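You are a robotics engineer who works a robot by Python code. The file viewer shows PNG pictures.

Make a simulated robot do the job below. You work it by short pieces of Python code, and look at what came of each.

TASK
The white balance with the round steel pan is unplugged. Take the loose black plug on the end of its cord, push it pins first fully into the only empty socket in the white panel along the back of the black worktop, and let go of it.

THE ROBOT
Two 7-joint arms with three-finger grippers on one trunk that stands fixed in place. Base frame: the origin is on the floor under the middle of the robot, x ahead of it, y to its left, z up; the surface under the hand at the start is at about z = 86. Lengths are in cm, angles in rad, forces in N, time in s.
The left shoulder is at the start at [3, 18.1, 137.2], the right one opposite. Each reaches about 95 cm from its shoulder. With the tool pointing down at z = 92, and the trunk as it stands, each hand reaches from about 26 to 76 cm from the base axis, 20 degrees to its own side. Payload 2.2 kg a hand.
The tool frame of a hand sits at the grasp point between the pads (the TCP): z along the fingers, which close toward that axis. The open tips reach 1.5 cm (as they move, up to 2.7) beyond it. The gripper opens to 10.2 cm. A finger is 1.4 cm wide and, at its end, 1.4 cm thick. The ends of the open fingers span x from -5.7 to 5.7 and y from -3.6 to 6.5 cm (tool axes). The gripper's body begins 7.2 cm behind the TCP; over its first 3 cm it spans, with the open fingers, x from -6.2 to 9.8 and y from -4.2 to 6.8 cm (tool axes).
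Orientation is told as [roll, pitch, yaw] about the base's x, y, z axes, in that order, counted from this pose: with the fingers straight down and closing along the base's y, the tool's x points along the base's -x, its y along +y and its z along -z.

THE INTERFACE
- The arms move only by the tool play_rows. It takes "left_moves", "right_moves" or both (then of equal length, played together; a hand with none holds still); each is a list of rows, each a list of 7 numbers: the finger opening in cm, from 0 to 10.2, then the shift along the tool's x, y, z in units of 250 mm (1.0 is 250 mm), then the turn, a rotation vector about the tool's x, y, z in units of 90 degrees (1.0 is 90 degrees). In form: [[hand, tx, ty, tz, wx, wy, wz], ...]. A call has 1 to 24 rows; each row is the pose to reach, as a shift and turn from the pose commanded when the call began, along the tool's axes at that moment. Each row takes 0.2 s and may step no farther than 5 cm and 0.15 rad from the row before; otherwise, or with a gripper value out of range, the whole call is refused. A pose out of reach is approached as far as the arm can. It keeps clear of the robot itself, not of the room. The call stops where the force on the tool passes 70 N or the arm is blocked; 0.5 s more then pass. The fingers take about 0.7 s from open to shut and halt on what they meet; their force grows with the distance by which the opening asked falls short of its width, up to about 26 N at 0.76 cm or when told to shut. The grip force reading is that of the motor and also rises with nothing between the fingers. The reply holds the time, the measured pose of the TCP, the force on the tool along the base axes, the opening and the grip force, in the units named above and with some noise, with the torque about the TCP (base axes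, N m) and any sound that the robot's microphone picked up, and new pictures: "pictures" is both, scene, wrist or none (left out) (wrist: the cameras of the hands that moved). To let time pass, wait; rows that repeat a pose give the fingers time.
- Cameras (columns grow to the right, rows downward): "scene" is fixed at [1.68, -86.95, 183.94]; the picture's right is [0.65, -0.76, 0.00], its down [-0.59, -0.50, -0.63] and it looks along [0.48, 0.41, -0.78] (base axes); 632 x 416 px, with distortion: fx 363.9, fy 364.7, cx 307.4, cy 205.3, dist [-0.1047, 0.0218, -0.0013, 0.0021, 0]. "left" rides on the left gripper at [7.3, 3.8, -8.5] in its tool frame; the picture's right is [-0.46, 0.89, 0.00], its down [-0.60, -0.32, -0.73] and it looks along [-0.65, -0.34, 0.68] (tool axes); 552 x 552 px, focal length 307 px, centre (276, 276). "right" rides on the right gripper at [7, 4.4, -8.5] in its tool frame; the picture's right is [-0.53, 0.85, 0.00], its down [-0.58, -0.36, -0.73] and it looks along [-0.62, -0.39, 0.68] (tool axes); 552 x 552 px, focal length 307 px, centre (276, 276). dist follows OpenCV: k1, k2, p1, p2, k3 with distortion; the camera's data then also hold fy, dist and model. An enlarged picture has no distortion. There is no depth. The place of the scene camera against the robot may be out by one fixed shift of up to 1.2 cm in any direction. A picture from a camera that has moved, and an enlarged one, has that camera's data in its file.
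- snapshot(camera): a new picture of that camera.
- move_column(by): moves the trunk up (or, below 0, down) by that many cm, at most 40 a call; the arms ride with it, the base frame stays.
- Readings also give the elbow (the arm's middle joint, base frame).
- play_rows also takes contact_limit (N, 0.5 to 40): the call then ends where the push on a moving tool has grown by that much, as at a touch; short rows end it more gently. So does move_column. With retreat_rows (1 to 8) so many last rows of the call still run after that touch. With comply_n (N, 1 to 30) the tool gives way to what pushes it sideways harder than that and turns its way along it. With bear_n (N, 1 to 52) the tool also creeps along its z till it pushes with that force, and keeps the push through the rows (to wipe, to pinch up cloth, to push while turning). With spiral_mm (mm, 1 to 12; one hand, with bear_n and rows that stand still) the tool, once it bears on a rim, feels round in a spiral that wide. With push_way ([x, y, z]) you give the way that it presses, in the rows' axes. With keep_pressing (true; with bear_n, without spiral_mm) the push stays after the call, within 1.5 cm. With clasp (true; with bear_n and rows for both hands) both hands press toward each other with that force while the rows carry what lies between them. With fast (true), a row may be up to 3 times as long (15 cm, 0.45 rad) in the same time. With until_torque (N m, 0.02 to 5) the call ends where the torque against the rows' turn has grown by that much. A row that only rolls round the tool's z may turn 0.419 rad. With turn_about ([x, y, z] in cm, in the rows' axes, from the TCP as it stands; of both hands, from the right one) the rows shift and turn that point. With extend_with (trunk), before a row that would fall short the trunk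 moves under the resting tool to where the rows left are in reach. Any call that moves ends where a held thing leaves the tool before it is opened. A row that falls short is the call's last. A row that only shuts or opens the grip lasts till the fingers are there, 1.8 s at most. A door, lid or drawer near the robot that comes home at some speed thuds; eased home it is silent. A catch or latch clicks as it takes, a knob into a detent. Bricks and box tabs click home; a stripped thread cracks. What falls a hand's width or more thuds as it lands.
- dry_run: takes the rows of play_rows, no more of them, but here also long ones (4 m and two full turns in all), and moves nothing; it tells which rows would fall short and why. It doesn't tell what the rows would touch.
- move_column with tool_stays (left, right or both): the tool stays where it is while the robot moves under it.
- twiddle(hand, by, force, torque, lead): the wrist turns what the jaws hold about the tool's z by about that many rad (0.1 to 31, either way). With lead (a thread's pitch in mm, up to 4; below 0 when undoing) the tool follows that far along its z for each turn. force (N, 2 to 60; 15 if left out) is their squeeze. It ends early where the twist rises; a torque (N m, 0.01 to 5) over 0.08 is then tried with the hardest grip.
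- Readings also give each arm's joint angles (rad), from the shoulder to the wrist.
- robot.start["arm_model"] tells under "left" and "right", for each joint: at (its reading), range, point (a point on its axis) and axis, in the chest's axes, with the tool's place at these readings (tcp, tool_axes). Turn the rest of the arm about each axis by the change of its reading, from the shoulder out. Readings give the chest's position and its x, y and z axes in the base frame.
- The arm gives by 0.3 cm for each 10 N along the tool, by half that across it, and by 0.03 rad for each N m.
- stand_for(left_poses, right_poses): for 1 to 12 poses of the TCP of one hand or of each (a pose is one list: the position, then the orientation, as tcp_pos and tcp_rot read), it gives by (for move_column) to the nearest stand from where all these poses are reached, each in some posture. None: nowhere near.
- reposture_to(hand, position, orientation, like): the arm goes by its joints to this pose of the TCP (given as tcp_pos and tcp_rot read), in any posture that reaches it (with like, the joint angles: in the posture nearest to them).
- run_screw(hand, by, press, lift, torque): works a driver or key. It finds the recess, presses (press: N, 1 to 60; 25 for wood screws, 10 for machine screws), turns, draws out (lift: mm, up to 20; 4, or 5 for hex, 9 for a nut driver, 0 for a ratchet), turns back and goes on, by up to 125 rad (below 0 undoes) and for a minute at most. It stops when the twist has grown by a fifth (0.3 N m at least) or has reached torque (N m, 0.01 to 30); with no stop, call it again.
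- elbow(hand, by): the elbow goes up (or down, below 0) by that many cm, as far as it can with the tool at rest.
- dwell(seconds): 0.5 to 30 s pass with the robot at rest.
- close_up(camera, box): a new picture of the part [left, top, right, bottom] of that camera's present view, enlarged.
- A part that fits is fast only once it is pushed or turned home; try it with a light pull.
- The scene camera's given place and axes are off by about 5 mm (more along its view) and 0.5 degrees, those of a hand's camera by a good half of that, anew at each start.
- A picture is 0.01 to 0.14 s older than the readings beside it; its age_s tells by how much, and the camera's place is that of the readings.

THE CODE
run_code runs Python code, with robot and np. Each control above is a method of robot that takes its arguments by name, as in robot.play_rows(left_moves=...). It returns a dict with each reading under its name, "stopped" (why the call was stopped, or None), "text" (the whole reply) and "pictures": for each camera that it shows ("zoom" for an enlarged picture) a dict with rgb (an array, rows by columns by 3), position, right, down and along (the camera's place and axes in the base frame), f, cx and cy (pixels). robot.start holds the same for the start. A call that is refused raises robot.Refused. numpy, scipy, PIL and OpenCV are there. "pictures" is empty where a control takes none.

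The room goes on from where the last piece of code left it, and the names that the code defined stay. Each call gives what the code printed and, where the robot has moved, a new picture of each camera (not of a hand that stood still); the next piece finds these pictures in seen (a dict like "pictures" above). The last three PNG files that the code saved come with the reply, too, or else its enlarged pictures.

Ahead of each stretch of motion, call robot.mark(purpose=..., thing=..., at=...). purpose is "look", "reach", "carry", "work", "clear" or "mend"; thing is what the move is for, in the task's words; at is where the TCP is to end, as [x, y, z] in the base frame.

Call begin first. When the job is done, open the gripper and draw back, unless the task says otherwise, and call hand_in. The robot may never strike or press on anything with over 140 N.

Request:
begin()

```text
The code runs in /workdir/runs/start0.
time_s: 0.0
left_tcp_pos: [58.44, -6.47, 135.12]
left_tcp_rot: [0.002, 0.001, -0.001]
left_force: [-0.4, -0.6, 0.0]
left_torque: [0.0, 0.02, -0.01]
left_gripper_width: 10.02
left_finger_force: 0.0
left_joint angles: [-0.499, 0.909, -0.195, 1.312, -0.318, 1.3, 0.614]
left_elbow: [29.2, 12.63, 164.08]
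right_tcp_pos: [34.45, -35.61, 125.76]
right_tcp_rot: [0.002, 0.002, 0.001]
right_force: [0.0, -0.2, 0.3]
right_torque: [0.02, -0.01, 0.02]
right_gripper_width: 9.98
right_finger_force: 0.1
right_joint angles: [0.377, -0.26, 0.525, 1.965, -0.447, 0.827, -0.086]
right_elbow: [6.73, -31.46, 169.91]
trunk travel left (down, up): [-45.6, 8.4]
chest position: [0.36, -0.1, 137.16]
chest axes: [[1.0, 0.0004, -0.0027], [-0.0004, 1.0, 0.0014], [0.0027, -0.0014, 1.0]]
at 0 s; pictures: scene, right, left
```

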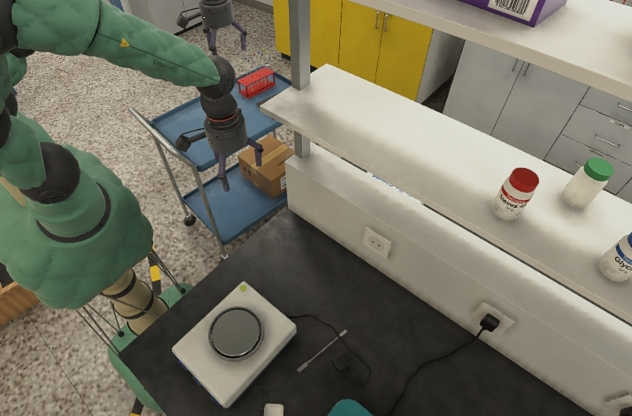

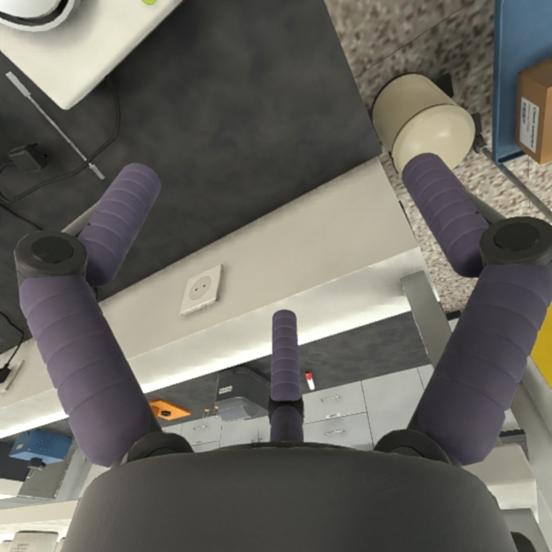

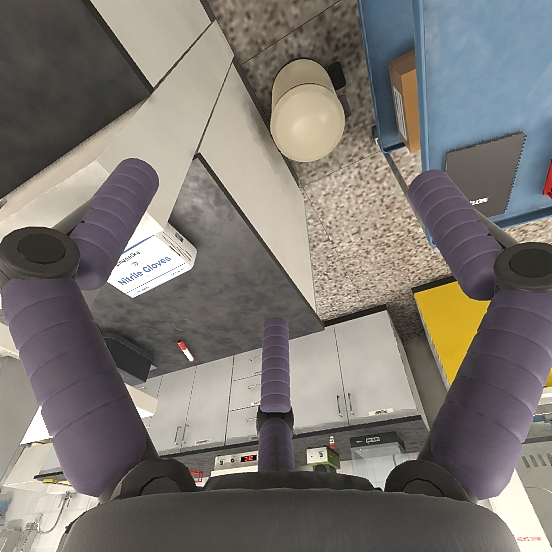

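```python
print(robot.start.keys())
for k,v in robot.start['pictures'].items():
    print(k,{a:b for a,b in v.items() if a!='rgb'})
print(robot.start['arm_model'])
from PIL import Image
def save(p,name):
    Image.fromarray(p['rgb']).save(name)
Z={}
Z['s_plug']=robot.close_up(camera='scene',box=[305,330,385,400])['pictures']['zoom']
Z['s_sock']=robot.close_up(camera='scene',box=[342,210,412,275])['pictures']['zoom']
Z['r_plug']=robot.close_up(camera='right',box=[0,110,92,202])['pictures']['zoom']
for k in Z: 
    print(k,{a:b for a,b in Z[k].items() if a!='rgb'},Z[k]['rgb'].shape)
    save(Z[k],k+'.png')
```

```text
dict_keys(['stopped', 'text', 'time_s', 'left_tcp_pos', 'left_tcp_rot', 'left_force', 'left_torque', 'left_gripper_width', 'left_finger_force', 'left_joint angles', 'left_elbow', 'right_tcp_pos', 'right_tcp_rot', 'right_force', 'right_torque', 'right_gripper_width', 'right_finger_force', 'right_joint angles', 'right_elbow', 'trunk travel left (down, up)', 'chest position', 'chest axes', 'pictures', 'arm_model'])
scene {'position': array([  1.68, -86.95, 183.94]), 'right': array([ 0.6474, -0.7622,  0.    ]), 'down': array([-0.591 , -0.502 , -0.6314]), 'along': array([ 0.4812,  0.4087, -0.7755]), 'f': 363.9, 'cx': 307.4, 'cy': 205.3, 'fy': 364.7, 'dist': array([-0.1047,  0.0218, -0.0013,  0.0021,  0.    ]), 'model': 'radial', 'age_s': 0.088}
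right {'position': array([ 27.51, -31.3 , 134.45]), 'right': array([0.5337, 0.8457, 0.0014]), 'down': array([ 0.5773, -0.3655,  0.7301]), 'along': array([ 0.618 , -0.3889, -0.6833]), 'f': 307.4, 'cx': 276.0, 'cy': 276.0, 'age_s': 0.073}
left {'position': array([ 51.2 ,  -2.49, 143.48]), 'right': array([ 4.656e-01,  8.850e-01, -7.000e-04]), 'down': array([ 0.6045, -0.3174,  0.7306]), 'along': array([ 0.6463, -0.3405, -0.6829]), 'f': 307.4, 'cx': 276.0, 'cy': 276.0, 'age_s': 0.094}
{'left': {'at': [-0.49986, 0.90914, -0.19583, 1.31336, -0.31817, 1.29992, 0.61436], 'range': [[-2.25147, 2.25147], [-1.46608, 2.05949], [-0.45379, 1.65806], [0.03491, 2.56563], [-2.86234, 2.86234], [-2.00713, 2.00713], [-3.00197, 3.00197]], 'point': [[2.67, 12.55, -15.61], [2.63, 18.32, 0.12], [15.55, 15.63, 13.39], [28.79, 12.84, 26.87], [38.97, 7.12, 27.45], [57.51, -5.94, 21.27], [57.54, -5.95, 14.27]], 'axis': [[-0.0026, 0.3442, 0.9389], [0.4801, 0.824, -0.3008], [0.4801, 0.824, -0.3008], [0.4801, 0.824, -0.3008], [-0.7888, 0.5556, 0.2631], [0.5761, 0.8174, 0.001], [-0.0043, 0.0018, 1.0]], 'slides': [False, False, False, False, False, False, False], 'tcp': [57.61, -5.98, -1.58], 'tool_axes': [[-1.0, -0.0004, -0.0043], [-0.0004, 1.0, -0.0018], [0.0043, -0.0018, -1.0]]}, 'right': {'at': [0.37664, -0.2604, 0.52604, 1.96524, -0.4475, 0.82729, -0.08535], 'range': [[-2.25147, 2.25147], [-1.46608, 2.05949], [-0.45379, 1.65806], [0.03491, 2.56563], [-2.86234, 2.86234], [-2.00713, 2.00713], [-3.00197, 3.00197]], 'point': [[2.67, -12.21, -15.58], [2.63, -17.93, 0.17], [-1.9, -22.45, 17.76], [6.04, -31.24, 32.74], [16.34, -33.78, 27.83], [33.65, -35.27, 12.0], [33.68, -35.28, 5.0]], 'axis': [[0.0026, 0.3416, -0.9399], [0.367, 0.874, 0.3186], [0.367, 0.874, 0.3186], [0.367, 0.874, 0.3186], [0.7364, -0.0636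, -0.6736], [0.0849, 0.9964, -0.0013], [0.0044, -0.0016, -1.0]], 'slides': [False, False, False, False, False, False, False], 'tcp': [33.75, -35.31, -10.85], 'tool_axes': [[-1.0, -0.0004, -0.0044], [-0.0004, 1.0, -0.0016], [0.0044, -0.0016, -1.0]]}}
s_plug {'position': array([  1.68, -86.95, 183.94]), 'right': array([ 0.6474, -0.7622,  0.    ]), 'down': array([-0.591 , -0.502 , -0.6314]), 'along': array([ 0.4812,  0.4087, -0.7755]), 'f': 2004.4, 'cx': 102.8, 'cy': -694.9, 'age_s': 0.088} (415, 632, 3)
s_sock {'position': array([  1.68, -86.95, 183.94]), 'right': array([ 0.6474, -0.7622,  0.    ]), 'down': array([-0.591 , -0.502 , -0.6314]), 'along': array([ 0.4812,  0.4087, -0.7755]), 'f': 2295.5, 'cx': -126.9, 'cy': -29.6, 'age_s': 0.088} (415, 632, 3)
r_plug {'position': array([ 27.51, -31.3 , 134.45]), 'right': array([0.5337, 0.8457, 0.0014]), 'down': array([ 0.5773, -0.3655,  0.7301]), 'along': array([ 0.618 , -0.3889, -0.6833]), 'f': 1844.5, 'cx': 1656.0, 'cy': 996.0, 'age_s': 0.073} (552, 552, 3)
at 0 s; pictures: s_plug.png, s_sock.png, r_plug.png
```

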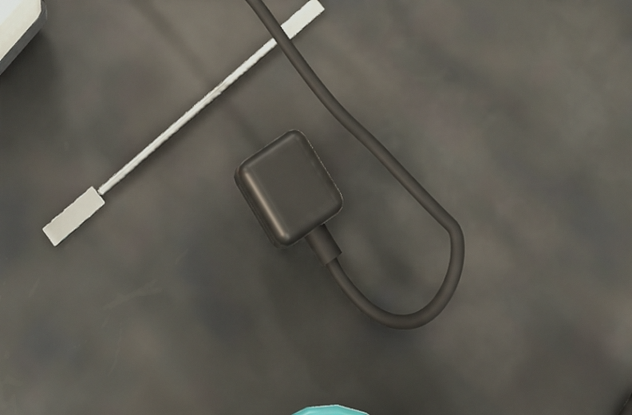

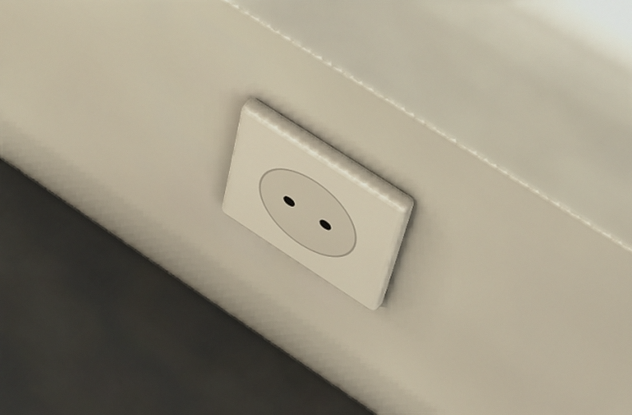

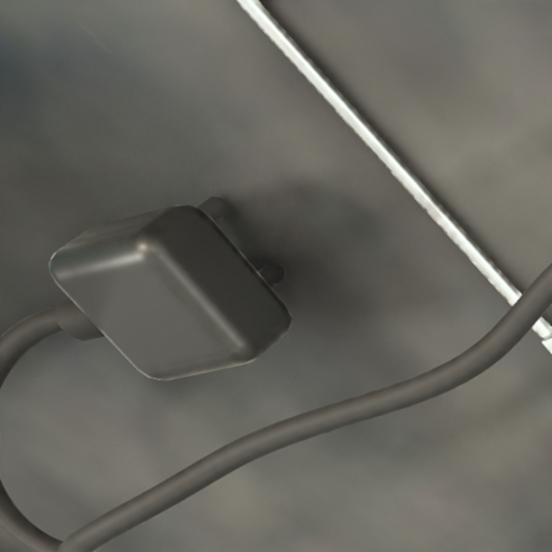

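```python
import cv2
def ray(p,u,v):
    if 'dist' in p:
        K=np.array([[p['f'],0,p['cx']],[0,p['fy'],p['cy']],[0,0,1]])
        x,y=cv2.undistortPoints(np.array([[[u,v]]],float),K,np.array(p['dist']))[0,0]
    else:
        x,y=(u-p['cx'])/p['f'],(v-p['cy'])/p['f']
    d=p['along']+x*p['right']+y*p['down']
    return np.array(p['position'],float),d/np.linalg.norm(d)
def onz(p,u,v,z):
    o,d=ray(p,u,v); return o+d*(z-o[2])/d[2]
def tri(*rs):
    A=np.zeros((3,3));b=np.zeros(3)
    for o,d in rs:
        M=np.eye(3)-np.outer(d,d);A+=M;b+=M@o
    x=np.linalg.solve(A,b)
    return x,[round(float(np.linalg.norm((np.eye(3)-np.outer(d,d))@(x-o))),2) for o,d in rs]
def proj(p,X):
    X=np.array(X,float)-p['position']
    x,y,z=X@p['right'],X@p['down'],X@p['along']
    if 'dist' in p:
        K=np.array([[p['f'],0,p['cx']],[0,p['fy'],p['cy']],[0,0,1]])
        return cv2.projectPoints(np.array([[x,y,z]]),np.zeros(3),np.zeros(3),K,np.array(p['dist']))[0][0,0]
    return np.array([p['cx']+p['f']*x/z,p['cy']+p['f']*y/z])
np.set_printoptions(precision=3,suppress=True)
Z['r_sock']=robot.close_up(camera='right',box=[155,245,247,337])['pictures']['zoom']
Z['s_other']=robot.close_up(camera='scene',box=[455,290,530,355])['pictures']['zoom']
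Z['s_plug2']=robot.close_up(camera='scene',box=[315,343,365,383])['pictures']['zoom']
def enh(p,name,lo=None,hi=None,s=1.5):
    a=p['rgb'].astype(float)
    lo=np.percentile(a,1) if lo is None else lo; hi=np.percentile(a,95) if hi is None else hi
    a=np.clip((a-lo)/(hi-lo),0,1)*255
    a=cv2.resize(a,None,fx=s,fy=s,interpolation=cv2.INTER_CUBIC)
    Image.fromarray(np.clip(a,0,255).astype(np.uint8)).save(name)
save(Z['r_sock'],'a.png');save(Z['s_other'],'b.png');enh(Z['s_plug2'],'c.png')
for k in Z: print(k,Z[k]['f'],Z[k]['cx'],Z[k]['cy'])
```

```text
s_plug 2004.4 102.8 -694.9
s_sock 2295.5 -126.9 -29.6
r_plug 1844.5 1656.0 996.0
r_sock 1844.5 726.0 186.0
s_other 2104.4 -798.5 -500.0
s_plug2 3527.0 -7.4 -1354.5
at 0 s; pictures: a.png, b.png, c.png
```

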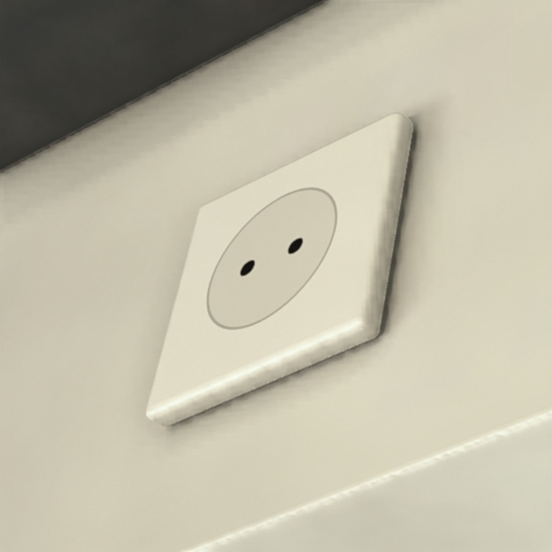

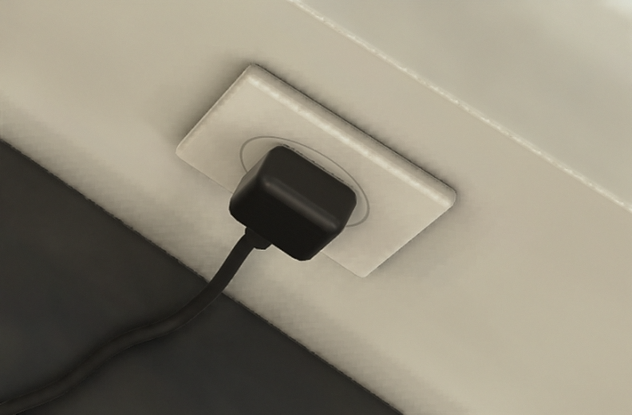

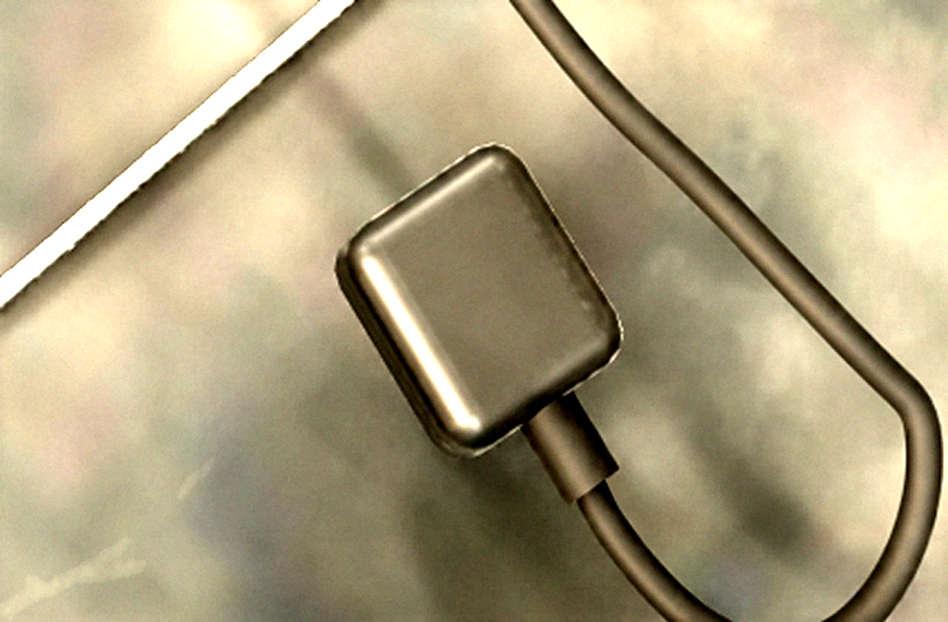

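```python
S=robot.start['pictures']['scene'];R0=robot.start['pictures']['right']
# holes: scene left hole is +y ; right cam right hole is +y
for nm,a,b in [('h+y',(289,201.5),(295.3,245.5)),('h-y',(325,224.7),(247.3,267.7)),('bl',(222,210),(396,113)),('br',(376,310),(199,207)),('tl',(243,107),(361,320)),('tr',(405,210),(146,412))]:
    print(nm,tri(ray(Z['s_sock'],*a),ray(Z['r_sock'],*b)))
# spatula ends
print('spat',tri(ray(S,299,370),ray(R0,9,73)),tri(ray(S,346,331),ray(R0,102,178)))
print('corner',tri(ray(S,287,206),ray(R0,378,157)))
for uv in [(0,155),(380,415)]: print(onz(Z['s_sock'],*uv,86))
for uv in [(0,138),(400,415)]: print(onz(Z['s_other'],*uv,86))
for uv in [(0,171),(329,0)]: print(onz(Z['r_sock'],*uv,86))
enh(Z['r_plug'],'a.png',lo=30,hi=150,s=2)
Z['s_mid']=robot.close_up(camera='scene',box=[160,240,420,416])['pictures']['zoom']
enh(Z['s_mid'],'b.png',lo=0,hi=180,s=1.7)
Z['s_shelf']=robot.close_up(camera='scene',box=[240,20,632,330])['pictures']['zoom']
enh(Z['s_shelf'],'c.png',lo=0,hi=255,s=1.7)
```

```text
h+y (array([ 56.353, -64.518,  97.998]), [0.45, 0.45])
h-y (array([ 56.327, -66.423,  98.034]), [0.46, 0.46])
bl (array([ 56.502, -61.342,  93.953]), [0.48, 0.48])
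br (array([ 56.553, -69.682,  93.865]), [0.55, 0.55])
tl (array([ 56.501, -61.34 , 102.15 ]), [0.45, 0.45])
tr (array([ 56.461, -69.598, 102.148]), [0.49, 0.49])
spat (array([ 18.691, -68.692,  85.453]), [0.78, 0.78]) (array([ 35.155, -71.871,  85.232]), [0.58, 0.58])
corner (array([ 57.709, -29.556,  84.639]), [0.61, 0.61])
[ 57.326 -48.286  86.   ]
[ 57.282 -71.333  86.   ]
[ 57.154 -90.263  86.   ]
[  56.985 -109.677   86.   ]
[ 55.833 -81.788  86.   ]
[ 55.977 -65.472  86.   ]
at 0 s; pictures: a.png, b.png, c.png
```

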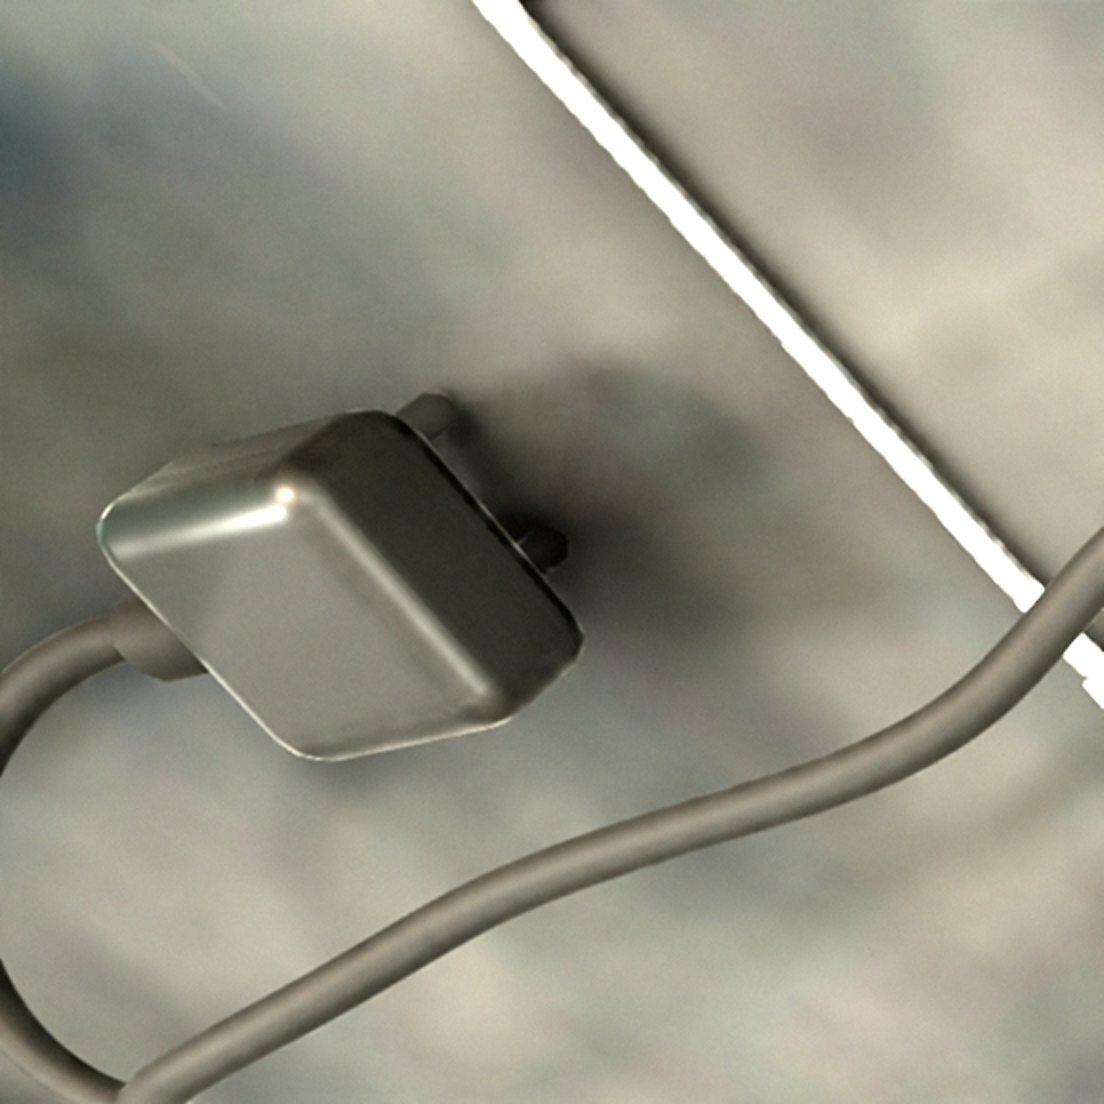

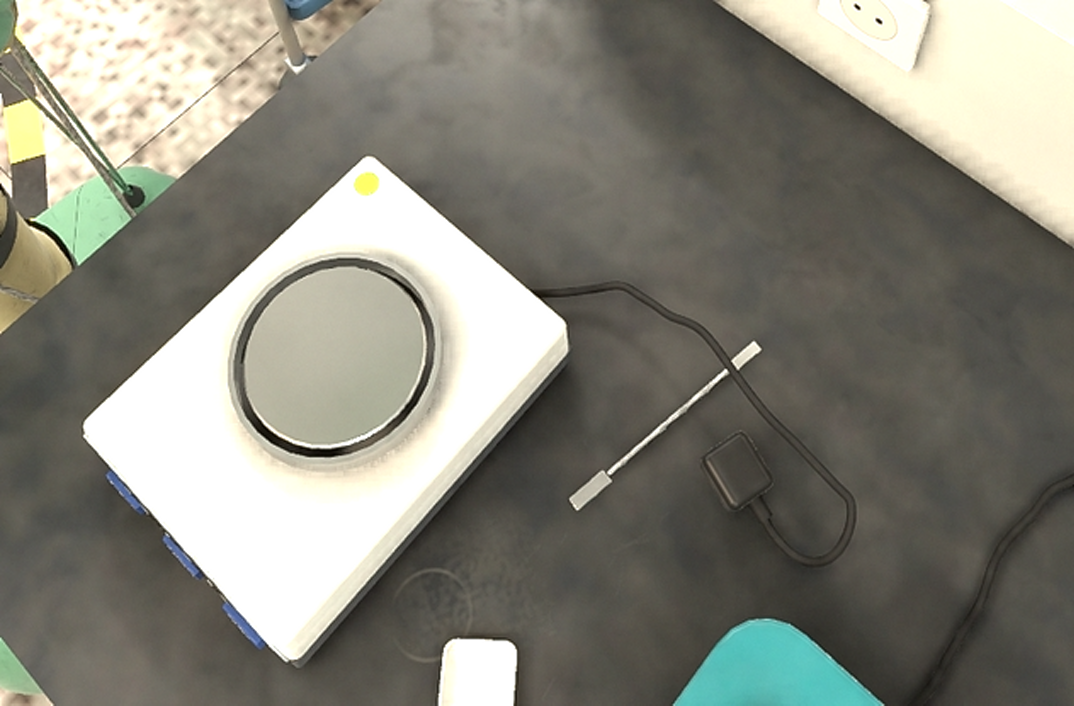

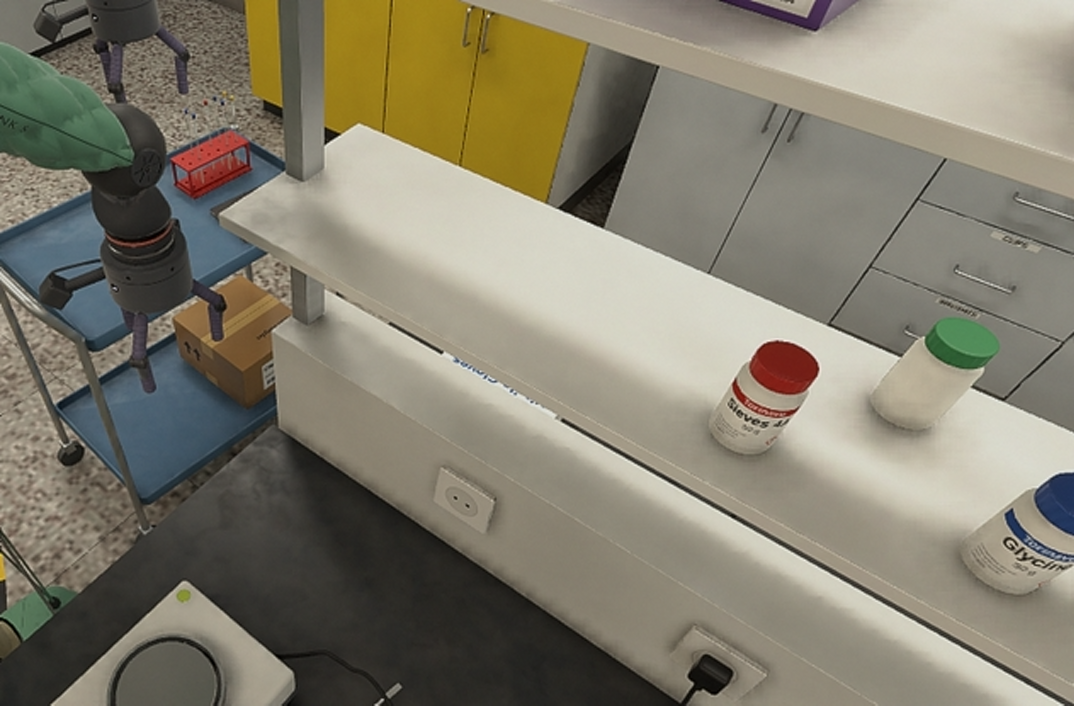

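```python
from scipy.spatial.transform import Rotation as Rot
from scipy.optimize import least_squares
def raybox(o,d,c,Rm,h):
    # signed min distance of rays (N) to the box
    o=(o-c)@Rm; d=d@Rm
    t0=-(o*d).sum(1); lo=t0-5; hi=t0+5
    def f(t):
        q=np.abs(o+d*t[:,None])-h
        return np.linalg.norm(np.maximum(q,0),axis=1)+np.minimum(q.max(1),0)
    for i in range(45):
        a=lo+(hi-lo)*0.382;b=lo+(hi-lo)*0.618
        m=f(a)<f(b); hi=np.where(m,b,hi); lo=np.where(m,lo,a)
    return f((lo+hi)/2)
def rays(p,pts,s=1):
    rs=[ray(p,(u+0.5)/s-0.5,(v+0.5)/s-0.5) for u,v in pts]
    return np.array([r[0] for r in rs]),np.array([r[1] for r in rs])
o_r=[(97,530),(105,505),(130,488),(180,458),(215,444),(280,428),(350,411),(380,411),(405,422),(450,468),(500,525),(545,582),(578,625),(584,645),(572,668),(540,693),(505,722),(440,740),(380,753),(325,761),(295,752),(250,712),(205,665),(160,618),(135,592),(105,555)]
o_s=[(335,268),(342,247),(370,219),(420,185),(470,152),(495,144),(517,156),(550,203),(590,265),(620,318),(623,340),(612,362),(580,386),(515,432),(485,452),(462,457),(440,446),(405,398),(370,342),(340,290)]
RR=rays(Z['r_plug'],o_r,2);RS=rays(Z['s_plug2'],o_s,1.5)
D0=np.diag([-1.,1,-1])
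def RM(rpy): return Rot.from_euler('xyz',rpy).as_matrix()@D0
def RPY(Rm): return Rot.from_matrix(Rm@D0).as_euler('xyz')
c0=tri(ray(Z['r_plug'],170,292),ray(Z['s_plug2'],320,200));print(c0)
def res(x):
    c=x[:3];Rm=RM(x[3:6]);h=x[6:9]-x[9]
    return np.r_[(raybox(*RR,c,Rm,h)-x[9])/0.03,(raybox(RS[0]+x[10:13],RS[1],c,Rm,h)-x[9])/0.03,x[10:13]/1.0]
s=least_squares(res,np.r_[c0[0],0.5,0,-0.2,1.7,2,1.2,0.45,0,0,0]);print(s.x,np.sqrt(np.mean(s.fun**2)));print(RM(s.x[3:6]))
fit0=s.x
print('balance corner top',tri(ray(Z['s_mid'],566/1.7,325/1.7),ray(R0,65,108)))
print('bubble',tri(ray(Z['s_mid'],367/1.7,183/1.7),ray(R0,150,-1)))
for uv in [(370,157),(566,325),(290,660),(85,430)]: print(onz(Z['s_mid'],uv[0]/1.7,uv[1]/1.7,92))
print('pan',onz(Z['s_mid'],335/1.7,355/1.7,95),onz(Z['s_mid'],405/1.7,415/1.7,95))
for z in (88,92,96,100): print('teal',onz(Z['s_mid'],765/1.7,620/1.7,z),'white',onz(Z['s_mid'],515/1.7,642/1.7,z))
print('cord')
for uv in [(540,293),(620,286),(700,328),(732,372),(780,430),(850,500),(845,545),(815,563),(770,520)]: print(onz(Z['s_mid'],uv[0]/1.7,uv[1]/1.7,86))
Z['s_far']=robot.close_up(camera='scene',box=[570,365,632,416])['pictures']['zoom'];save(Z['s_far'],'a.png')
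Z['s_hand']=robot.close_up(camera='scene',box=[160,50,290,200])['pictures']['zoom'];enh(Z['s_hand'],'b.png',lo=0,hi=200,s=2)
Z['r_left']=robot.close_up(camera='right',box=[0,0,250,250])['pictures']['zoom'];enh(Z['r_left'],'c.png',lo=0,hi=220,s=1.7)
```

```text
(array([ 26.545, -76.209,  88.287]), [0.63, 0.63])
[ 26.04  -75.686  88.519   0.189  -0.008  -0.293   1.812   2.012   1.232
   0.674  -1.034   0.667  -0.05 ] 0.512936768114459
[[-0.957  0.282  0.062]
 [ 0.289  0.941  0.177]
 [-0.008  0.188 -0.982]]
balance corner top (array([ 25.615, -61.92 ,  91.757]), [0.67, 0.67])
bubble (array([ 24.131, -44.167,  92.549]), [0.44, 0.44])
[ 26.26  -42.713  92.   ]
[ 26.208 -62.164  92.   ]
[  0.643 -63.039  92.   ]
[  0.745 -42.893  92.   ]
pan [ 14.179 -52.814  95.   ] [ 14.466 -59.028  95.   ]
teal [ 21.314 -82.999  88.   ] white [ 10.288 -71.896  88.   ]
teal [ 20.496 -83.163  92.   ] white [  9.929 -72.524  92.   ]
teal [ 19.677 -83.328  96.   ] white [  9.571 -73.151  96.   ]
teal [ 18.858 -83.493 100.   ] white [  9.212 -73.779 100.   ]
cord
[ 28.36  -57.493  86.   ]
[ 32.595 -61.654  86.   ]
[ 33.946 -68.114  86.   ]
[ 32.918 -71.803  86.   ]
[ 31.886 -76.752  86.   ]
[ 31.235 -83.012  86.   ]
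[ 28.702 -84.326  86.   ]
[ 26.529 -83.441  86.   ]
[ 26.741 -79.65   86.   ]
at 0 s; pictures: a.png, b.png, c.png
```

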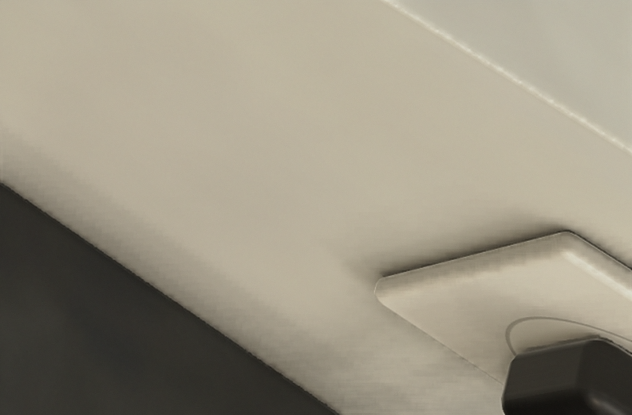

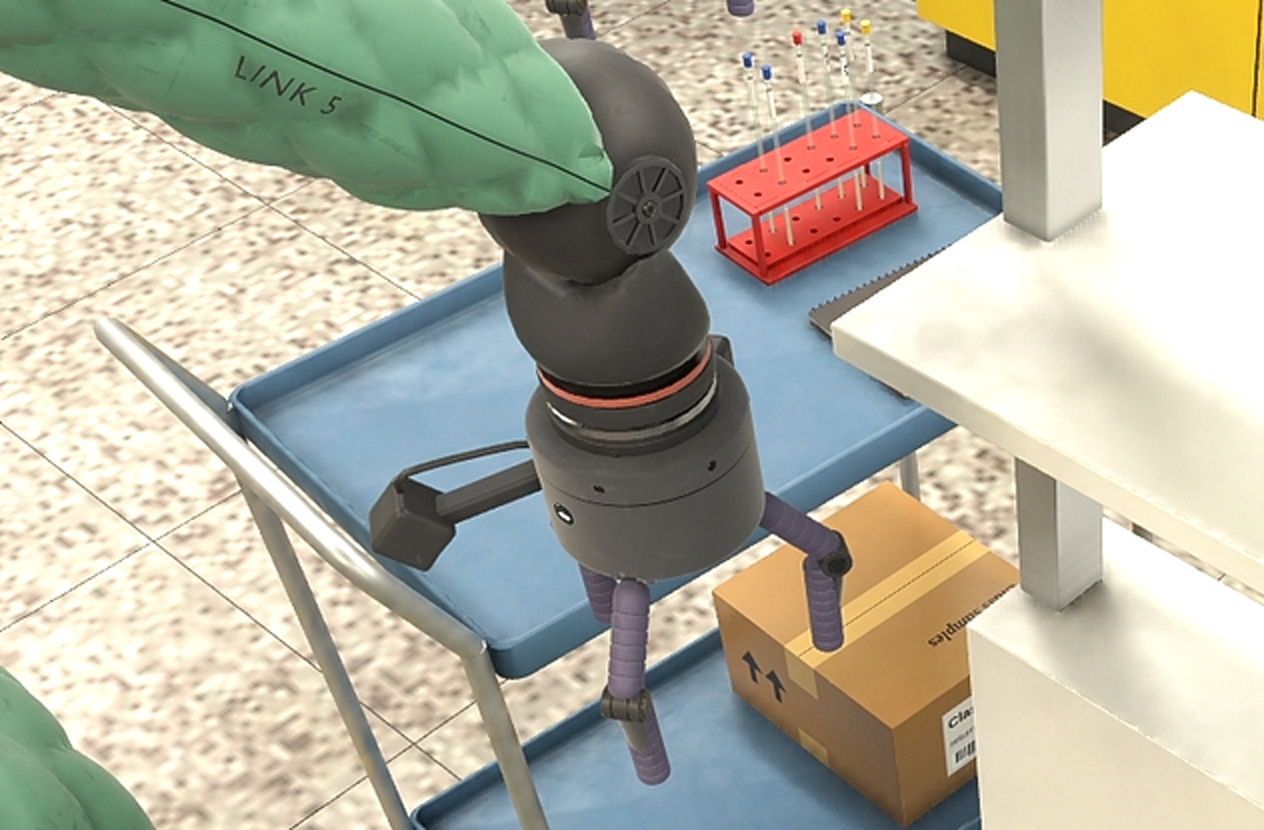

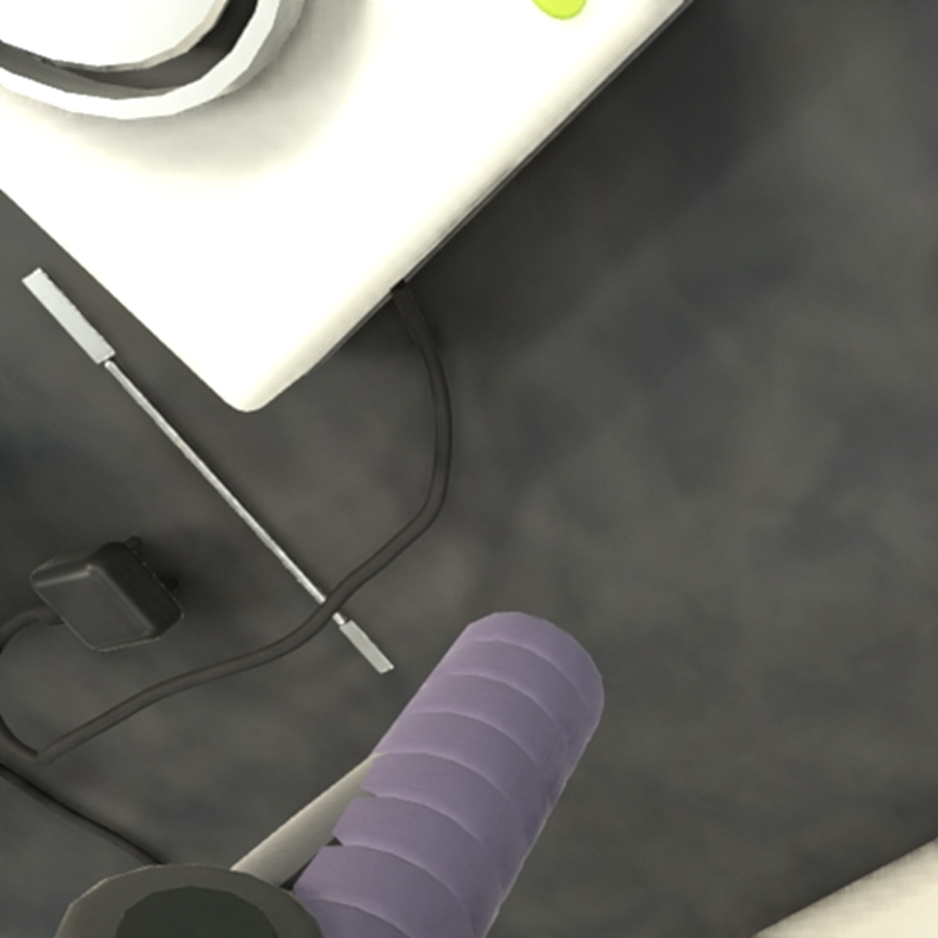

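```python
from scipy.spatial.transform import Slerp
cmd={'p':np.array(robot.start['right_tcp_pos'],float),'R':RM(robot.start['right_tcp_rot'])}
def row(g,p,Rm):
    t=cmd['R'].T@(np.array(p)-cmd['p'])/25
    w=Rot.from_matrix(cmd['R'].T@Rm).as_rotvec()/(np.pi/2)
    return [float(g),*map(float,t),*map(float,w)]
Rg=RM(fit0[3:6]);pc=fit0[:3]
pg=pc-Rg[:,2]*1.9; ppre=pc-Rg[:,2]*9
Rins=np.array([[0,1,0],[0,0,1],[1,0,0.]]).T
pins=np.array([53.2,-65.5,98]);ppi=np.array([46,-65.5,98])
print(RPY(Rins))
print(robot.stand_for(right_poses=[[*map(float,p),*map(float,RPY(Rm))] for p,Rm in [(ppre,Rg),(pg,Rg),(ppi,Rins),(pins,Rins)]])['text'])
print(robot.dry_run(right_moves=[row(7,ppre,Rg),row(7,pg,Rg),row(7,ppre,Rg),row(7,ppi,Rins),row(7,pins,Rins)])['text'])
AM=robot.start['arm_model']['right']
def fk(q,ch=None,ax=None):
    ch=np.array(robot.start['chest position']) if ch is None else np.array(ch)
    ax=np.array(robot.start['chest axes']).T if ax is None else np.array(ax).T
    Rm=np.eye(3);t=np.zeros(3);pts=[]
    for i in range(7):
        a=np.array(AM['axis'][i]);p=np.array(AM['point'][i])
        pts.append(ch+ax@(Rm@p+t))
        Ri=Rot.from_rotvec(a*(q[i]-AM['at'][i])).as_matrix()
        t=t+Rm@(p-Ri@p);Rm=Rm@Ri
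    return ch+ax@(Rm@np.array(AM['tcp'])+t),ax@Rm@np.array(AM['tool_axes']).T,np.array(pts)
def ik(p,Rm,q0,ch=None):
    rg=np.array(AM['range'])
    def r(q):
        a,b,_=fk(q,ch);return np.r_[a-p,30*Rot.from_matrix(b.T@Rm).as_rotvec(),0.3*(q-q0)]
    s=least_squares(r,np.clip(q0,rg[:,0]+1e-3,rg[:,1]-1e-3),bounds=(rg[:,0],rg[:,1]));return s.x,np.linalg.norm(s.fun[:6])
for dz in (0,-10):
    q=np.array(AM['at']);ch=np.array(robot.start['chest position'])+[0,0,dz]
    for p,Rm in [(ppre,Rg),(pg,Rg),(ppi,Rins),(pins,Rins)]:
        q,e=ik(p,Rm,q,ch);print(dz,q,round(e,2),fk(q,ch)[2][[3,5]].ravel())
L0=robot.start['pictures']['left']
print('shelf edge', [onz(S,261,106,z) for z in (115,120,125,130)])
```

```text
[ 1.571  0.    -1.571]
by: -20.0
every row is in reach
0 [ 1.26   1.052  0.103  0.759  0.008  1.044 -0.981] 0.02 [ 13.7   -53.831 138.428  24.067 -81.302 119.811]
0 [ 1.259  1.216  0.087  0.654  0.008  1.002 -0.981] 0.0 [ 14.237 -53.431 132.673  24.508 -80.068 112.831]
0 [ 1.237  1.184  0.398  0.848  1.827  1.355 -1.237] 0.01 [ 14.807 -51.032 128.492  23.149 -65.509  98.003]
0 [ 1.131  1.299  0.31   0.726  1.886  1.258 -1.164] 0.0 [ 18.593 -49.3   126.433  30.349 -65.498  98.005]
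-10 [ 1.244  0.818  0.144  0.883  0.004  1.114 -0.963] 0.02 [ 13.034 -52.764 136.305  24.069 -81.308 119.808]
-10 [ 1.243  0.916  0.174  0.851  0.004  1.018 -0.964] 0.0 [ 13.691 -53.282 132.172  24.509 -80.07  112.83 ]
-10 [ 1.218  0.848  0.499  1.097  1.846  1.347 -1.255] 0.01 [ 14.468 -51.632 128.677  23.149 -65.509  98.004]
-10 [ 1.107  0.942  0.437  0.989  1.915  1.253 -1.203] 0.0 [ 18.33  -50.507 126.979  30.349 -65.498  98.004]
shelf edge [array([ 65.817, -13.109, 115.   ]), array([ 61.165, -18.464, 120.   ]), array([ 56.514, -23.82 , 125.   ]), array([ 51.862, -29.175, 130.   ])]
at 0 s; pictures: scene
```

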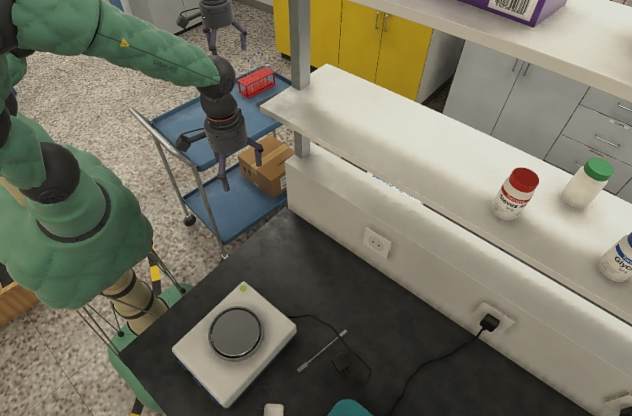

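```python
def ease(n):
    t=np.arange(1,n+1)/n
    return 0.5*t+0.5*(3*t**2-2*t**3)
cmd['g']=10.0
def line(p,Rm,g,n,via=None):
    sl=Slerp([0,1],Rot.from_matrix([cmd['R'],Rm]));out=[]
    for s in ease(n):
        s=min(s,1)
        pp=cmd['p']*(1-s)+np.array(p)*s if via is None else cmd['p']*(1-s)**2+2*s*(1-s)*np.array(via)+s*s*np.array(p)
        out.append((cmd['g']*(1-s)+g*s,pp,sl(s).as_matrix()))
    return out
LOG=[]
def play(poses,**kw):
    r=robot.play_rows(right_moves=[row(*x) for x in poses],**kw)
    cmd['g']=poses[-1][0]
    if r['stopped'] or 'bear_n' in kw or 'comply_n' in kw:
        cmd['p']=np.array(r['right_tcp_pos'],float);cmd['R']=RM(r['right_tcp_rot'])
    else:
        cmd['p']=np.array(poses[-1][1],float);cmd['R']=poses[-1][2]
    LOG.append(r)
    print('\n'.join(l for l in r['text'].split('\n') if not l.startswith('left')))
    print('cmd',cmd['p'],RPY(cmd['R']))
    return r
def zoom_at(cam,P,X,half):
    u,v=proj(P,X)
    W,H=P['rgb'].shape[1],P['rgb'].shape[0]
    return robot.close_up(camera=cam,box=[int(max(0,u-half)),int(max(0,v-half)),int(min(W,u+half)),int(min(H,v+half))])['pictures']['zoom']
ppre=pc-Rg[:,2]*8
robot.mark(purpose='reach',thing='loose black plug',at=list(map(float,pg)))
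r=play(line(ppre,Rg,7.0,17,via=[27,-74,116]))
P1=robot.snapshot(camera='right')['pictures']['right']
Z['r_plug1']=zoom_at('right',P1,pc,85);enh(Z['r_plug1'],'a.png',lo=10,hi=170,s=2)
```

```text
time_s: 4.8
right_tcp_pos: [25.37, -76.97, 96.71]
right_tcp_rot: [0.185, -0.011, -0.292]
right_force: [0.2, -0.3, 0.5]
right_torque: [0.02, 0.01, -0.01]
right_gripper_width: 6.88
right_finger_force: 0.0
right_joint angles: [1.262, 0.99, 0.187, 0.77, 0.01, 1.007, -0.988]
right_elbow: [13.29, -53.68, 139.13]
right joints allow a turn about the tool's z of: [3.84, -1.92]
trunk travel left (down, up): [-45.6, 8.4]
chest position: [0.29, -0.34, 137.06]
chest axes: [[1.0, 0.0, -0.0027], [0.0, 1.0, 0.0029], [0.0027, -0.0029, 1.0]]
cmd [ 25.545 -77.104  96.377] [ 0.189 -0.008 -0.293]
at 5 s; pictures: scene, right, a.png
```

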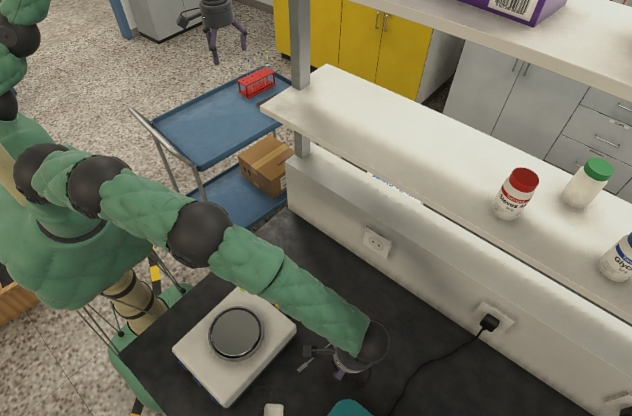

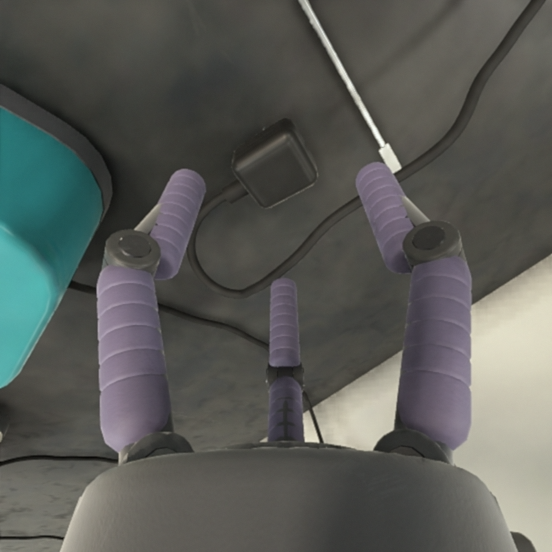

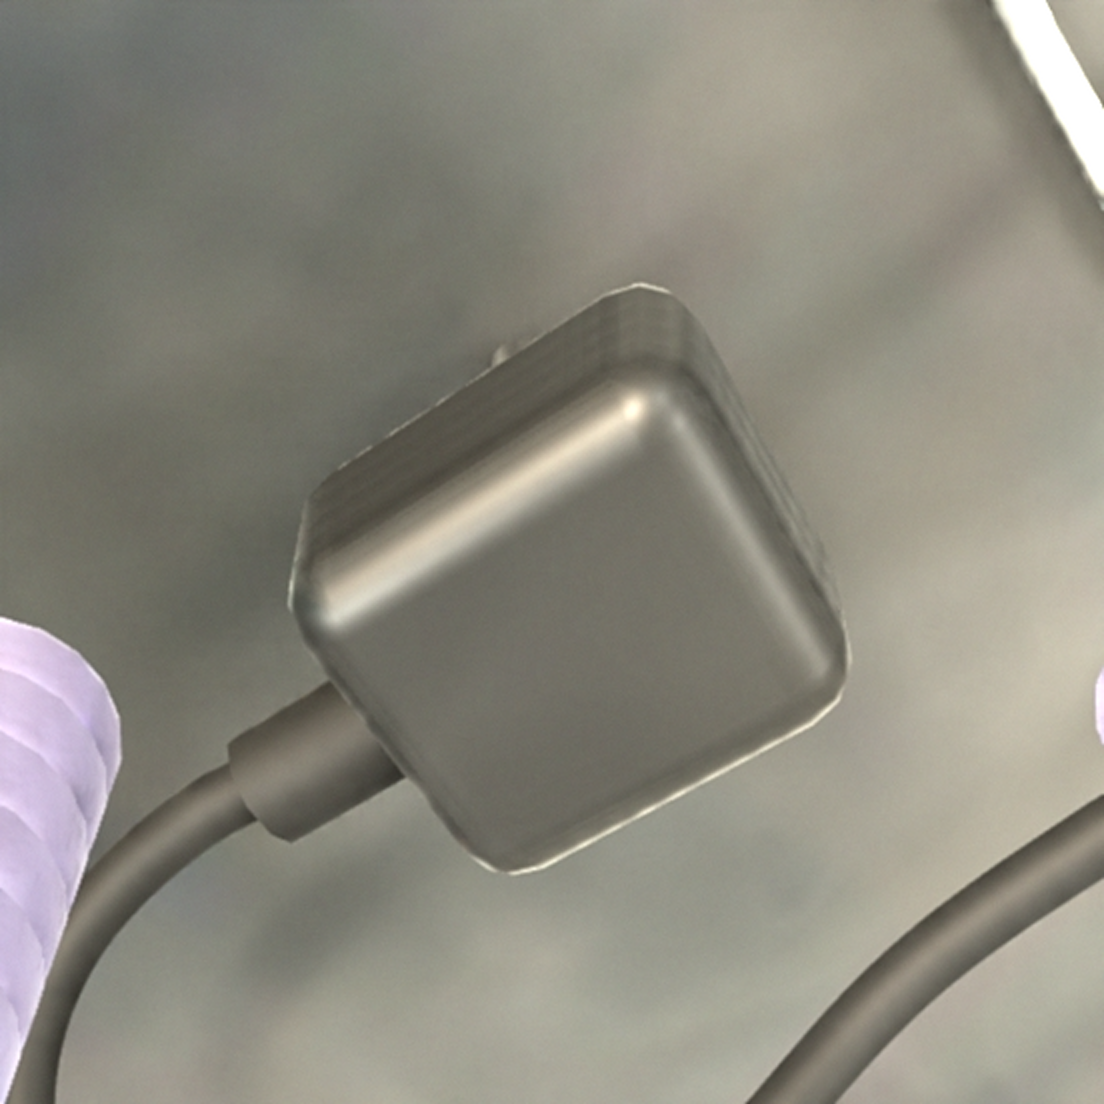

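```python
o_1=[(640,283),(668,291),(695,318),(740,400),(780,478),(820,548),(843,620),(851,660),(838,700),(812,725),(740,763),(660,807),(580,850),(545,868),(510,875),(478,861),(445,825),(410,778),(365,722),(330,680),(305,642),(288,603),(295,550),(306,500),(335,470),(400,428),(460,388),(550,330),(605,295)]
R1=rays(Z['r_plug1'],o_1,2)
def res(x):
    c=x[:3];Rm=RM(x[3:6]);h=x[6:9]-x[9]
    return np.r_[(raybox(*R1,c,Rm,h)-x[9])/0.02,(raybox(RR[0]+x[13:16],RR[1],c,Rm,h)-x[9])/0.03,(raybox(RS[0]+x[10:13],RS[1],c,Rm,h)-x[9])/0.03,x[10:13]/1.0,x[13:16]/0.25]
s=least_squares(res,np.r_[fit0,0,0,0]);print(s.x,np.sqrt(np.mean(s.fun**2)));print(np.sqrt(np.diag(np.linalg.inv(s.jac.T@s.jac))))
fit1=s.x;Rp=RM(fit1[3:6])
t=tri(ray(Z['r_plug'],436/2,410/2),ray(Z['r_plug1'],518/2,362/2));print('pin',t,Rp.T@(t[0]-fit1[:3]))
print('spat end',tri(ray(Z['r_left'],386/1.7,669/1.7),ray(P1,396,171)),tri(ray(Z['r_left'],345/1.7,622/1.7),ray(P1,384,147)))
# pins in plug frame on plane x=+-0.95
for uv,xx in [((436,410),0.95),((549,546),-0.95)]:
    o,d=ray(Z['r_plug'],uv[0]/2,uv[1]/2);o=Rp.T@(o+fit1[13:16]-fit1[:3]);d=Rp.T@d
    print([o+d*(zz-o[2])/d[2] for zz in (2.7,2.9,3.1)])
def totool(p,r):
    Rm=RM(r['right_tcp_rot']);q=dict(p)
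    q['position']=Rm.T@(p['position']-np.array(r['right_tcp_pos']))
    for k in('right','down','along'):q[k]=Rm.T@p[k]
    return q
T1=totool(P1,r);print({k:T1[k] for k in('position','right','down','along')})
T0=totool(R0,robot.start);print({k:T0[k] for k in('position','right','down','along')})
im=cv2.resize(P1['rgb'],None,fx=2,fy=2,interpolation=cv2.INTER_CUBIC)
rho=6.88/2+0.7
for a in (90,210,330):
    c=rho*np.array([np.cos(np.radians(a)),np.sin(np.radians(a))])
    for zz in (2.2,0):
        pts=np.array([proj(T1,[c[0]+0.7*np.cos(b),c[1]+0.7*np.sin(b),zz])*2 for b in np.linspace(0,6.283,30)])
        cv2.polylines(im,[pts.astype(np.int32)],True,(255,255,0),1)
Image.fromarray(im).save('a.png')
```

```text
[ 26.211 -75.771  88.986   0.166  -0.006  -0.301   1.796   1.977   1.19
   0.614  -0.649   0.676  -0.375   0.166  -0.243   0.302] 0.5877725866485534
[0.042 0.024 0.109 0.013 0.012 0.005 0.014 0.014 0.018 0.026 0.131 0.089
 0.525 0.049 0.189 0.145]
pin (array([ 25.412, -74.944,  85.731]), [0.15, 0.15]) [1.027 0.009 3.295]
spat end (array([ 34.739, -71.247,  85.751]), [0.15, 0.15]) (array([ 32.388, -70.759,  85.843]), [0.23, 0.23])
[array([1.022, 0.272, 2.7  ]), array([0.971, 0.03 , 2.9  ]), array([ 0.92 , -0.212,  3.1  ])]
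[array([-0.881,  0.261,  2.7  ]), array([-0.941,  0.02 ,  2.9  ]), array([-1.002, -0.222,  3.1  ])]
{'position': array([ 6.779,  4.518, -8.652]), 'right': array([-0.534,  0.846, -0.   ]), 'down': array([-0.578, -0.365, -0.73 ]), 'along': array([-0.618, -0.39 ,  0.683])}
{'position': array([ 6.953,  4.334, -8.667]), 'right': array([-0.535,  0.845, -0.001]), 'down': array([-0.575, -0.365, -0.732]), 'along': array([-0.619, -0.391,  0.681])}
at 5 s; pictures: a.png
```

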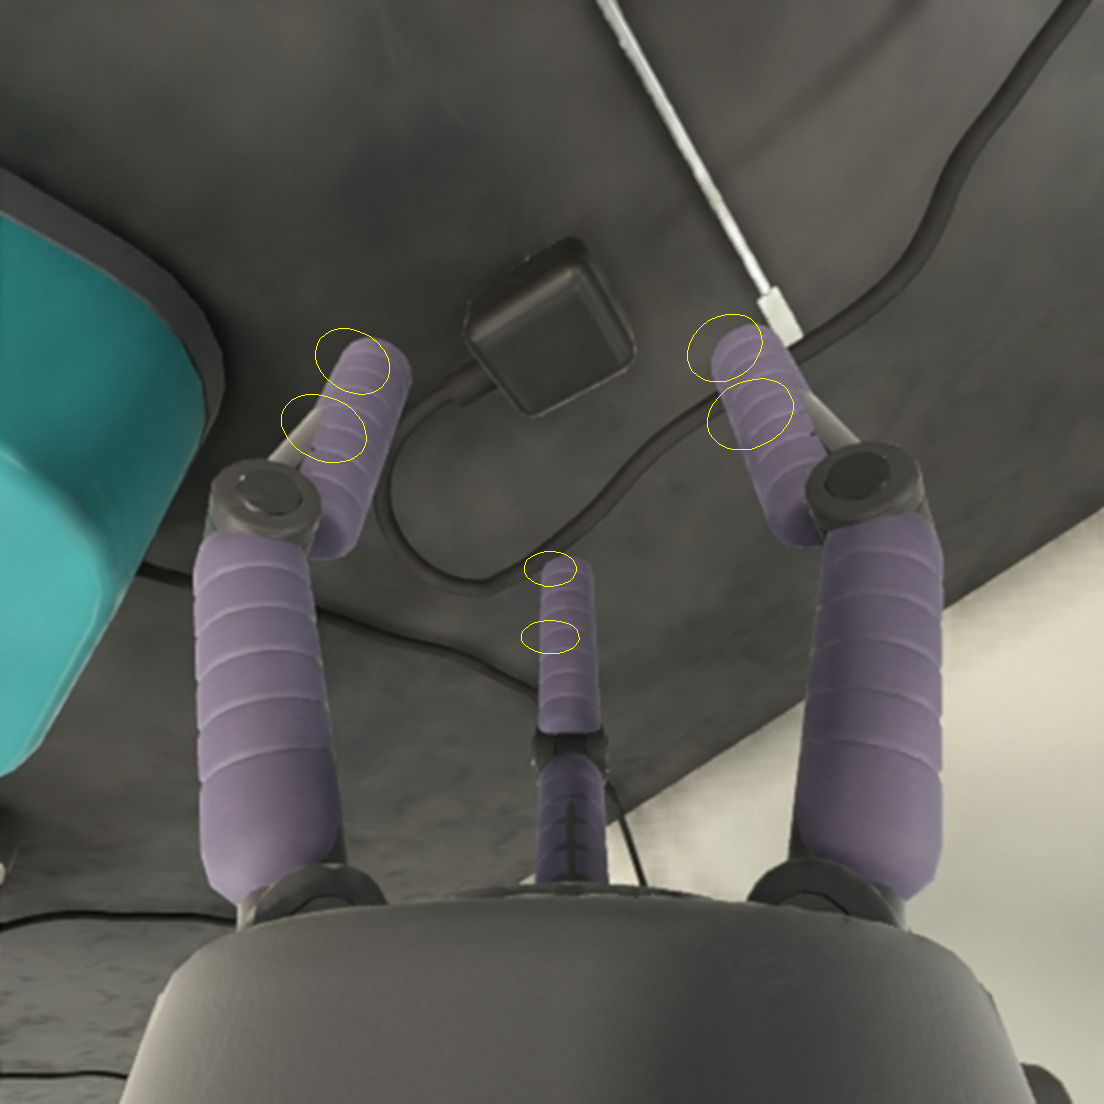

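```python
def avg(n=6):
    rs=[robot.snapshot(camera='right') for i in range(n)]
    P=dict(rs[-1]['pictures']['right'])
    for k in('position','right','down','along'):P[k]=np.mean([x['pictures']['right'][k] for x in rs],0)
    P['rgb']=np.mean([x['pictures']['right']['rgb'] for x in rs],0).astype(np.uint8)
    return rs,P
rs,P1b=avg(8)
print(rs[0]['text'])
for x in rs: print(x.get('time_s'),x.get('right_tcp_pos'),x.get('right_tcp_rot'),x['pictures']['right']['position'],x.get('right_gripper_width'))
print(P1['position'],Z['r_plug1']['position'],seen['right']['position'])
```

```text
taken
None None None [ 19.6  -72.26 105.97] None
None None None [ 19.6  -72.26 105.97] None
None None None [ 19.6  -72.26 105.97] None
None None None [ 19.6  -72.26 105.97] None
None None None [ 19.6  -72.26 105.97] None
None None None [ 19.6  -72.26 105.97] None
None None None [ 19.6  -72.26 105.97] None
None None None [ 19.6  -72.26 105.97] None
[ 19.6  -72.26 105.97] [ 19.6  -72.26 105.97] [ 19.6  -72.26 105.97]
at 5 s; pictures: none, as the robot has not moved
```

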